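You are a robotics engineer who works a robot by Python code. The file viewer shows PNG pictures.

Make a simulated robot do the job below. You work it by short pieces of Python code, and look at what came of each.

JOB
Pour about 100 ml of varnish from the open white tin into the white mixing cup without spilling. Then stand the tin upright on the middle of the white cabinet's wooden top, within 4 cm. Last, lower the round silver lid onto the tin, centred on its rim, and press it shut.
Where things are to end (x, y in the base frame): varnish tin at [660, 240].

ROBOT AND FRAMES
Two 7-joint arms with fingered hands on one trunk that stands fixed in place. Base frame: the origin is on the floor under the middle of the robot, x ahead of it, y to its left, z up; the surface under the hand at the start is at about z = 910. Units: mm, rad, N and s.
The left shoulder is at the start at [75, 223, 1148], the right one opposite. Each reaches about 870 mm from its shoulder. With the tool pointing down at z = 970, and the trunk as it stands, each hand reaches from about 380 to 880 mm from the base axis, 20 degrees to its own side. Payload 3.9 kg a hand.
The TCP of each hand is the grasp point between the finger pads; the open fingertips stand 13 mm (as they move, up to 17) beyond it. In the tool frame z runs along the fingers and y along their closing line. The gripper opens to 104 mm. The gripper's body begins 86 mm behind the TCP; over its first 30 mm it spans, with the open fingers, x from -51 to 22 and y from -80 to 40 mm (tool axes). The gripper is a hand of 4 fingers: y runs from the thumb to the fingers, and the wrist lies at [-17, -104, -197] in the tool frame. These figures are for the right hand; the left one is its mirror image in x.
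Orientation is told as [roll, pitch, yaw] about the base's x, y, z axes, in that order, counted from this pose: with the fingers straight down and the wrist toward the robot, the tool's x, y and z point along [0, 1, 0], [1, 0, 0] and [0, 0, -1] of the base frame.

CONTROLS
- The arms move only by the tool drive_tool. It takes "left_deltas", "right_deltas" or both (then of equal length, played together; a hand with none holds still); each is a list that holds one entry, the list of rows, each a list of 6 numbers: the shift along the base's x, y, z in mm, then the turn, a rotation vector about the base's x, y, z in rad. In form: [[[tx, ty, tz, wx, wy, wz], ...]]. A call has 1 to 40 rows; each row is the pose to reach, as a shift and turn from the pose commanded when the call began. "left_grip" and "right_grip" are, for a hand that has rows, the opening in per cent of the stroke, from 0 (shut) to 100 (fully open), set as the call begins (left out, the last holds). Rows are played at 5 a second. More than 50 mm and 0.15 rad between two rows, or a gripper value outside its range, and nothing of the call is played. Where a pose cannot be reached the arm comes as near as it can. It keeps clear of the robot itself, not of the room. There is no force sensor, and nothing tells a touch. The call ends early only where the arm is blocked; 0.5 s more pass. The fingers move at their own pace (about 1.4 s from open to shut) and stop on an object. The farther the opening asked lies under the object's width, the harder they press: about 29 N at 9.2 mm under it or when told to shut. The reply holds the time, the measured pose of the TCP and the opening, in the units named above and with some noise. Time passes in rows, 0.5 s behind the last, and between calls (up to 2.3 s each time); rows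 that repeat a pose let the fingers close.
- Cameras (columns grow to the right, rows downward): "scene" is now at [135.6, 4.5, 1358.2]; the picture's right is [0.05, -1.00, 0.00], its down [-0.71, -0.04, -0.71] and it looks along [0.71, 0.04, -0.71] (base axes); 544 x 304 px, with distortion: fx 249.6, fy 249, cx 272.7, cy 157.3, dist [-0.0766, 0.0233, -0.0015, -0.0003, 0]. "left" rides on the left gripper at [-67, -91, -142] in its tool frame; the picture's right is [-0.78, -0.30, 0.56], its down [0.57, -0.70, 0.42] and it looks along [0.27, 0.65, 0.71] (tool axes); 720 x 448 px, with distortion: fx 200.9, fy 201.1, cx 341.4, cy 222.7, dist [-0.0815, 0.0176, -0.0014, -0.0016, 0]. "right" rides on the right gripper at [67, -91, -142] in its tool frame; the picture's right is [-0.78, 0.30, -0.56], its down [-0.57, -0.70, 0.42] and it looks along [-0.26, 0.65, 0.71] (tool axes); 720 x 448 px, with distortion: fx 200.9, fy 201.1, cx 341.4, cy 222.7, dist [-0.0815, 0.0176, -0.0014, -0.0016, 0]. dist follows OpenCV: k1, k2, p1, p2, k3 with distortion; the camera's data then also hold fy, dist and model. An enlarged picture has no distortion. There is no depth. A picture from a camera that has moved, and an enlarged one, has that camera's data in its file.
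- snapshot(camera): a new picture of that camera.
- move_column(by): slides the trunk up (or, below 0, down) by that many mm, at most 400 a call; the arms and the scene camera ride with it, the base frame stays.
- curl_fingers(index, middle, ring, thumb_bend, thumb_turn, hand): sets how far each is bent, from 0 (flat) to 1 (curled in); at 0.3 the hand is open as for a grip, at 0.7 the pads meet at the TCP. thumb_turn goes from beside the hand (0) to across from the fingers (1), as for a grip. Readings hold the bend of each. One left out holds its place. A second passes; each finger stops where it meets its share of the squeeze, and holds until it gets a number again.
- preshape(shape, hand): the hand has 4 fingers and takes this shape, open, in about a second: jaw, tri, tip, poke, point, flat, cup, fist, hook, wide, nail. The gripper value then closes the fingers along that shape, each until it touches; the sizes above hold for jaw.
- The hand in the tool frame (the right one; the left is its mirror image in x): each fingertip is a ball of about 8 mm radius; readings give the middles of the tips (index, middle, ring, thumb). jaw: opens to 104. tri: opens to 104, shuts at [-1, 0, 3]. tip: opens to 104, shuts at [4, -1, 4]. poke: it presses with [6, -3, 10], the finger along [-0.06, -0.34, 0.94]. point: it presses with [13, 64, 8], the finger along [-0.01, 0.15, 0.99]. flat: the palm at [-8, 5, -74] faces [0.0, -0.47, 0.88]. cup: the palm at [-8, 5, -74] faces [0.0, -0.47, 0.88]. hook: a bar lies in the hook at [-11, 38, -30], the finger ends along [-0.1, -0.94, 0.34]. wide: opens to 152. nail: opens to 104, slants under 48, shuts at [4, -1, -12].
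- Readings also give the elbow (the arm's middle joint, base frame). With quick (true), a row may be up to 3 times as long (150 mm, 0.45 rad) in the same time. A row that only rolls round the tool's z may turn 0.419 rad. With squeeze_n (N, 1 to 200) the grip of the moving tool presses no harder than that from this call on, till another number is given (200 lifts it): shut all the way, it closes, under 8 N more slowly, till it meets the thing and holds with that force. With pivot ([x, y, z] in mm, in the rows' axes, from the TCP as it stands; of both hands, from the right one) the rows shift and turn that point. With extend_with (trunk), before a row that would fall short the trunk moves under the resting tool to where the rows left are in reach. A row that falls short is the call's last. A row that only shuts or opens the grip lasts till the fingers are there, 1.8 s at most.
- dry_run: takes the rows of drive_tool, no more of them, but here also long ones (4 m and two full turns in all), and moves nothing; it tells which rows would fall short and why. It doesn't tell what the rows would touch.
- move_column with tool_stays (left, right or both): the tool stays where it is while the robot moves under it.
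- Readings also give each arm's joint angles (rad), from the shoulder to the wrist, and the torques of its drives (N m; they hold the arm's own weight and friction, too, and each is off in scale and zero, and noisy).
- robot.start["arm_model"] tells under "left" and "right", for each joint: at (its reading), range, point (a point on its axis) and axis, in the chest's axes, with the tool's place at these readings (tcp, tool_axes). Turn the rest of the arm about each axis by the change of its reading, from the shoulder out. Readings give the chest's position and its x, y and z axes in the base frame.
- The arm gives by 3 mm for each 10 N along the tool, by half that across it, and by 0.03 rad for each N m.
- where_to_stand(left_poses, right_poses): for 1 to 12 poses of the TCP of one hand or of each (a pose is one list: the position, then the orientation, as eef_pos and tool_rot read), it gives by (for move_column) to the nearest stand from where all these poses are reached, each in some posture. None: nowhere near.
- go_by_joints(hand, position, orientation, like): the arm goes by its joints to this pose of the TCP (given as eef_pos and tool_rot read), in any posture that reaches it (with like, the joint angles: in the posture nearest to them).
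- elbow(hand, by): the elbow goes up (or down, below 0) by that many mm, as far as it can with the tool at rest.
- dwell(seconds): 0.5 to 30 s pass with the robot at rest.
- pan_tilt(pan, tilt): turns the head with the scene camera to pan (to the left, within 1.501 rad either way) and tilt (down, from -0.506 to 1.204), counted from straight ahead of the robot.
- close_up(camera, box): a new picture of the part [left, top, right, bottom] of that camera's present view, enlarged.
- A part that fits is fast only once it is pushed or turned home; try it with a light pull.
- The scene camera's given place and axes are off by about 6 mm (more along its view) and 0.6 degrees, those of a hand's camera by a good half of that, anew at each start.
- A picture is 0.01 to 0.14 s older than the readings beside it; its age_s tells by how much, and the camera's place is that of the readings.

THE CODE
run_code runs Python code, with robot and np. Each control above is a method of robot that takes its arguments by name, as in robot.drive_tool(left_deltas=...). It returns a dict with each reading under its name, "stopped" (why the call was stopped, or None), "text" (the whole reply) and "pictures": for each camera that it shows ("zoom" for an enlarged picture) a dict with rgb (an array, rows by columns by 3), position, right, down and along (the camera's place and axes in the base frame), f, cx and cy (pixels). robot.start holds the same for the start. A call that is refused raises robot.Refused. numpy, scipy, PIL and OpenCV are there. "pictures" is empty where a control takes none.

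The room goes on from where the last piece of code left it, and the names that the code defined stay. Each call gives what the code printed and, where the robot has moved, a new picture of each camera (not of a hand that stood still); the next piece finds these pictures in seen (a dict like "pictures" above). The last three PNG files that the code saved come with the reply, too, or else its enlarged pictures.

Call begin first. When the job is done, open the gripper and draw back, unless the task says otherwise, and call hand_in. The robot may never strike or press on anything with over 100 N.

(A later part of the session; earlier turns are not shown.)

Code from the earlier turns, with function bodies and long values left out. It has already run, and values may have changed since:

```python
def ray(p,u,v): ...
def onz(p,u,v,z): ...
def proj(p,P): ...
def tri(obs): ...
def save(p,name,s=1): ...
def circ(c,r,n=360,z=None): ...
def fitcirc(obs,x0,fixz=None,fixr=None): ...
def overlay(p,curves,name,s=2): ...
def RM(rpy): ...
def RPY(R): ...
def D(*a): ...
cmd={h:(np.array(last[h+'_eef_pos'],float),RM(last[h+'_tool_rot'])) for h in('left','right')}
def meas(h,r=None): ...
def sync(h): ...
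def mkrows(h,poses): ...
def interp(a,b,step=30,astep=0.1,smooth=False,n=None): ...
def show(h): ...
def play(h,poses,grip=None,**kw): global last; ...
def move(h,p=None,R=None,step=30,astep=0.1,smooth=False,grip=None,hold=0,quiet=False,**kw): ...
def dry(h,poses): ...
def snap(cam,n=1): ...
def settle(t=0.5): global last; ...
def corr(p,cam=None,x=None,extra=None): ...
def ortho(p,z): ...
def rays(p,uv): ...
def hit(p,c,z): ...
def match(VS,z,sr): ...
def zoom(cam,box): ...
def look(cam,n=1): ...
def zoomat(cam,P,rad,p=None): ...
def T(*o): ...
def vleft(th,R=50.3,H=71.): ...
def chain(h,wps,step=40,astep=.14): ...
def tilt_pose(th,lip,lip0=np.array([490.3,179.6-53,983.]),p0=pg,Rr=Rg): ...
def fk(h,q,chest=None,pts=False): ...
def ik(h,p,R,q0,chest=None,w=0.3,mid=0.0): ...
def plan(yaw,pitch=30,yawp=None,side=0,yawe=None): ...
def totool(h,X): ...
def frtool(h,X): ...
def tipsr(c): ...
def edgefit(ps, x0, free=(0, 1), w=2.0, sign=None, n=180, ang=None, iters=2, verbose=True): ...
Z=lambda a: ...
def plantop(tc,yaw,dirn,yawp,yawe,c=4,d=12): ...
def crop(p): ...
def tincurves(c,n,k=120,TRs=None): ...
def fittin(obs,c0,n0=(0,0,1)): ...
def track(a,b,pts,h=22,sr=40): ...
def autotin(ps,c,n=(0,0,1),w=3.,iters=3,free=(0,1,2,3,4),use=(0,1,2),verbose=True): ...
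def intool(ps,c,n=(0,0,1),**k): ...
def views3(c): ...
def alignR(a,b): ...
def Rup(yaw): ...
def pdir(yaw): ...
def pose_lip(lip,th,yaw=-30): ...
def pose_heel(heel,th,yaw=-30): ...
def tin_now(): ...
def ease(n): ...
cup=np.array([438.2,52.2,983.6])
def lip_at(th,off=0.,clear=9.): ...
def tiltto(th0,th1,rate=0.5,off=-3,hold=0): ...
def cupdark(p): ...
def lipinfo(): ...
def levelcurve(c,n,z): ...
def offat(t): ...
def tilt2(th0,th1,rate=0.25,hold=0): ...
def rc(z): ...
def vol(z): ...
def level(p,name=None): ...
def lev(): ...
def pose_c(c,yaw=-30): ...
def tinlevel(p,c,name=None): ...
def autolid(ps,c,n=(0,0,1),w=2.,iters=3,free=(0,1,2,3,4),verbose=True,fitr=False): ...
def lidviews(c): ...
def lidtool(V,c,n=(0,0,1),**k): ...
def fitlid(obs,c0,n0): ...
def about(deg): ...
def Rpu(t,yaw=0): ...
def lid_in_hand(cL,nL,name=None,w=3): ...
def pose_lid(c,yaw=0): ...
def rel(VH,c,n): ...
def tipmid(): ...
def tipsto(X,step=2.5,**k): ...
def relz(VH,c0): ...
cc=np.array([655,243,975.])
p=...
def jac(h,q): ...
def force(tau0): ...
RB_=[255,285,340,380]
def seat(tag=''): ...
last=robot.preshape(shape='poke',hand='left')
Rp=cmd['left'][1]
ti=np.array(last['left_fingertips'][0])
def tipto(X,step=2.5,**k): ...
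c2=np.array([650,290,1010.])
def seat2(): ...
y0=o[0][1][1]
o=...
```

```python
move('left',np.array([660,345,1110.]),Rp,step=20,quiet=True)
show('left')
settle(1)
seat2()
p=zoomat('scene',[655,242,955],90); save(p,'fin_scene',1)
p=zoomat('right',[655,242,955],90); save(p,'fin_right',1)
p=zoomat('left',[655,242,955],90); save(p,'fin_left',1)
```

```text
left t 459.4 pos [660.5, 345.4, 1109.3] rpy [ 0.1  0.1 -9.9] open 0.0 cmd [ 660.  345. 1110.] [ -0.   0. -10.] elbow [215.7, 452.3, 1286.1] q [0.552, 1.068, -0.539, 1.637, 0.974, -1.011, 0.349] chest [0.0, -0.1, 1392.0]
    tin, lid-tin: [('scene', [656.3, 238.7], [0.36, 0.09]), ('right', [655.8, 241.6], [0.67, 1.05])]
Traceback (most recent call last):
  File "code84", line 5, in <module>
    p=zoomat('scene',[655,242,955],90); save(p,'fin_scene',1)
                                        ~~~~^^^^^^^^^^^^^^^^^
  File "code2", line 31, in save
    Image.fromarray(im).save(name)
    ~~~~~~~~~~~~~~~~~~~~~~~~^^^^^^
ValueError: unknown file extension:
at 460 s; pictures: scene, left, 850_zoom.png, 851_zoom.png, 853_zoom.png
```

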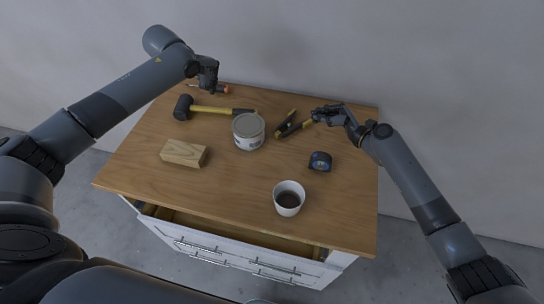

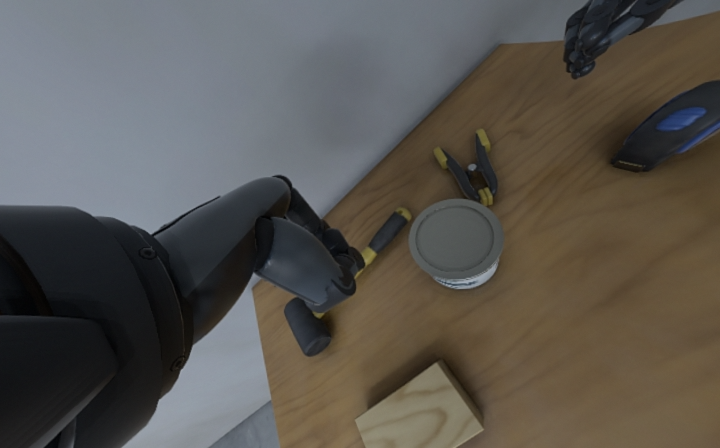

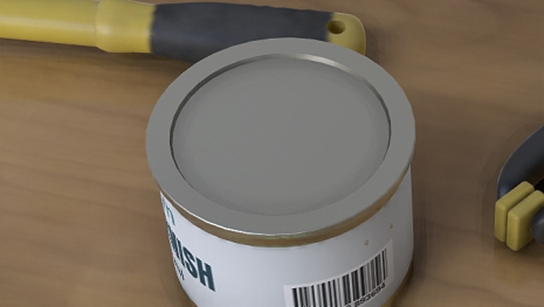

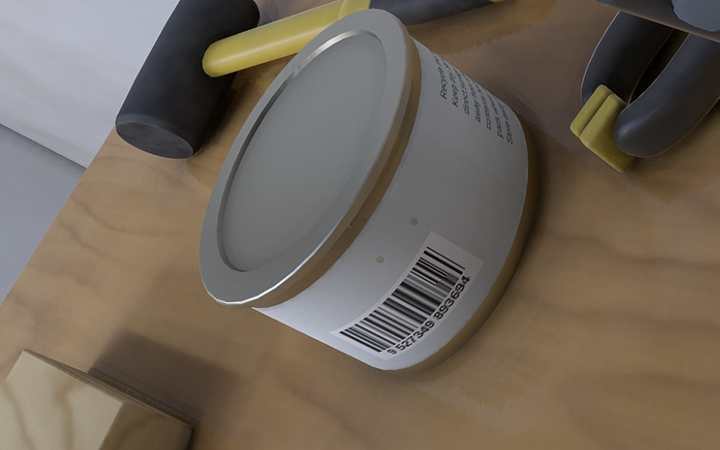

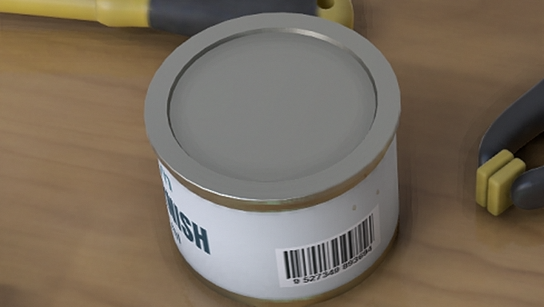

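```python
Rr=cmd['right'][1]
print(dry('right',chain('right',[(np.array([660,-30,1140.]),Rr),(np.array([560,-200,1250.]),RM(D(65,0,0)))])))
print(dry('left',chain('left',[(np.array([520,420,1180.]),Rp)])))
```

```text
every row is in reach
right fingertips at the last pose, as now bent (base frame): [[563.0, -193.0, 1255.0], [563.0, -202.0, 1239.0], [564.0, -213.0, 1223.0], [558.0, -200.0, 1249.0]]
every row is in reach
left fingertips at the last pose, as now bent (base frame): [[509.0, 416.0, 1181.0], [519.0, 431.0, 1226.0], [518.0, 451.0, 1234.0], [515.0, 404.0, 1214.0]]
at 460 s; pictures: scene
```

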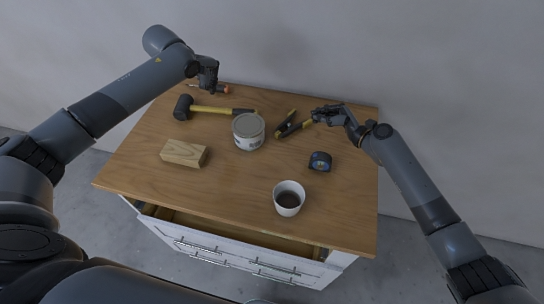

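```python
move('right',np.array([660,-30,1140.]),Rr,step=20,quiet=True)
move('right',np.array([560,-200,1250.]),RM(D(65,0,0)),step=25,quiet=True,grip=100)
move('left',np.array([520,420,1180.]),Rp,step=25,quiet=True)
r=robot.preshape(shape='jaw',hand='left')
move('left',np.array([510,430,1200.]),Rp,step=25,quiet=True,grip=100)
settle(2)
show('left'); show('right')
try:
    print('cup',level(zoomat('scene',np.array(cup)-[0,0,25],65)))
except Exception as e: print('lvl',e)
p=zoom('scene',[80,60,400,270]); save(p,'fin_table.png',2)
p=zoomat('scene',[655,242,950],100); save(p,'fin_tin.png',1)
p=zoomat('scene',[438,52,940],110); save(p,'fin_cup.png',1)
```

```text
left t 471.5 pos [509.5, 429.4, 1201.7] rpy [ 0.1  0.1 -9.9] open 96.5 cmd [ 510.  430. 1200.] [ -0.   0. -10.] elbow [63.5, 511.7, 1377.6] q [-0.312, 1.494, 0.302, 2.086, 1.354, -0.977, 0.276] chest [0.7, -0.4, 1395.2]
right t 471.5 pos [560.0, -199.2, 1249.5] rpy [65.1  0.   0.1] open 95.7 cmd [ 560. -200. 1250.] [65.  0.  0.] elbow [120.7, -490.1, 1293.1] q [0.101, 1.196, -0.072, 2.077, 1.812, -0.642, 0.716] chest [0.7, -0.4, 1395.2]
scene rim [437.9  52.2] level 938.5 spread [938.5  938.75] ml 108.5
cup 938.5
at 476 s; pictures: scene, right, left, fin_table.png, fin_tin.png, fin_cup.png
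```

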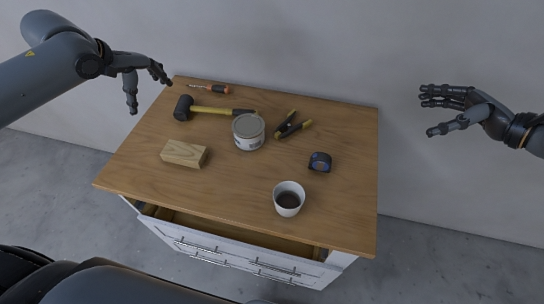

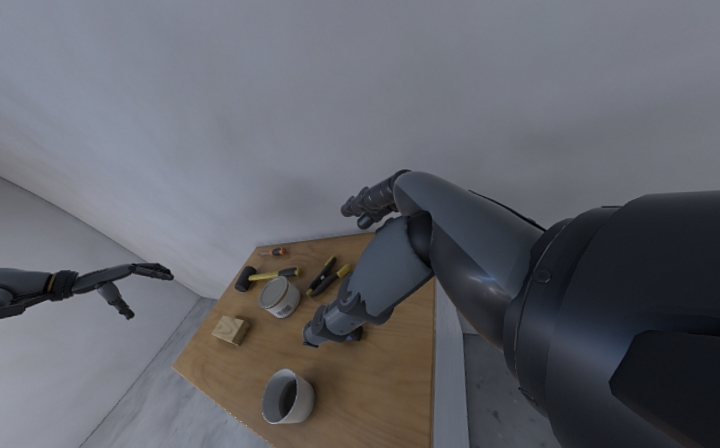

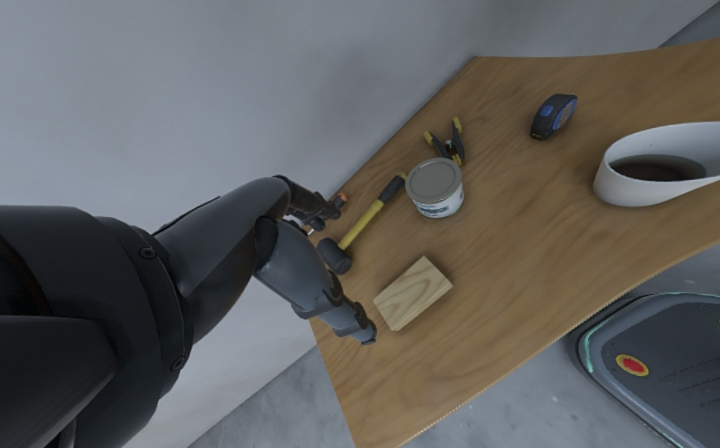

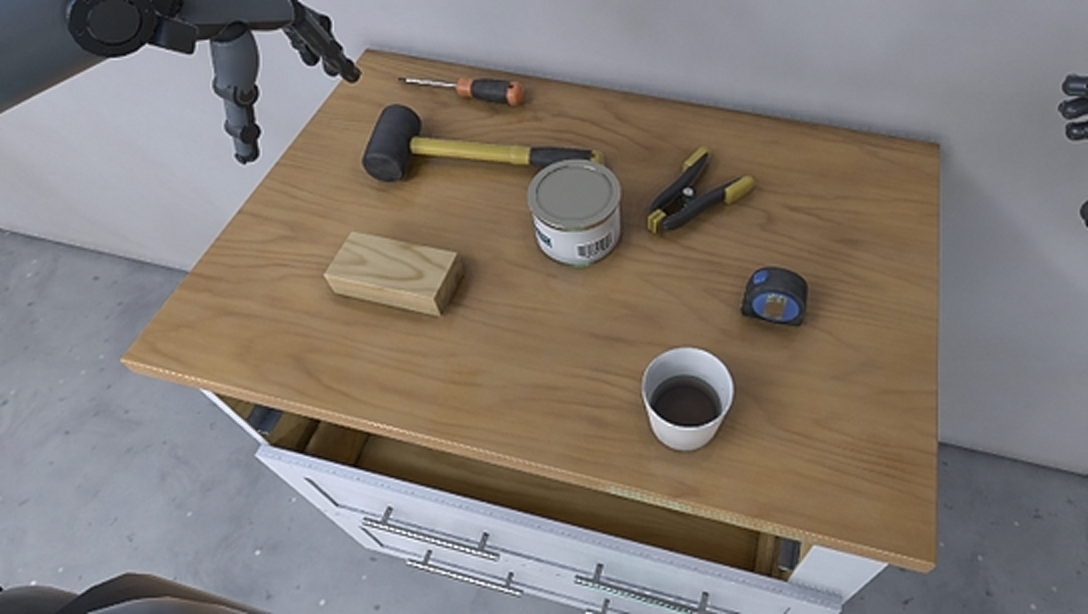

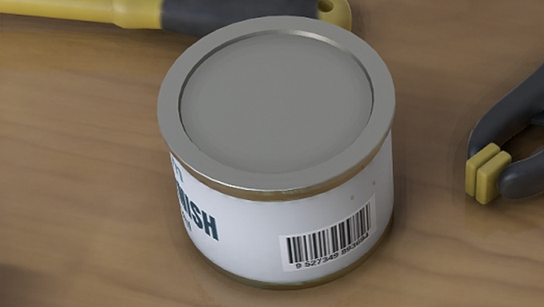

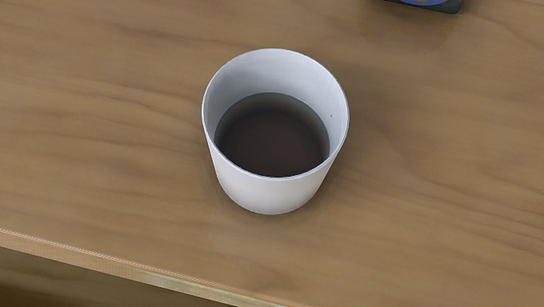

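```python
from PIL import Image
s=robot.start['pictures']['scene']
Image.fromarray(np.asarray(s['rgb']).astype('uint8')).resize((1088,608),Image.LANCZOS).save('start_scene.png')
print(s['position'],s['along'])
```

```text
[ 135.6    4.5 1358.2] [ 0.7058  0.0356 -0.7075]
at 476 s; pictures: start_scene.png
```

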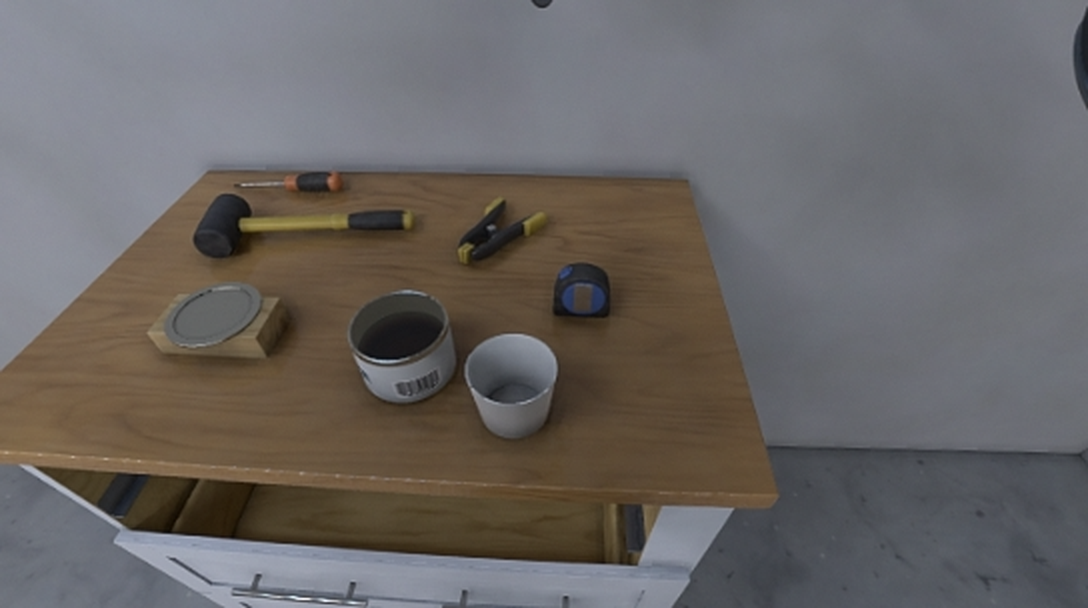

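Request:
hand_in()

```text
Handed in.
```

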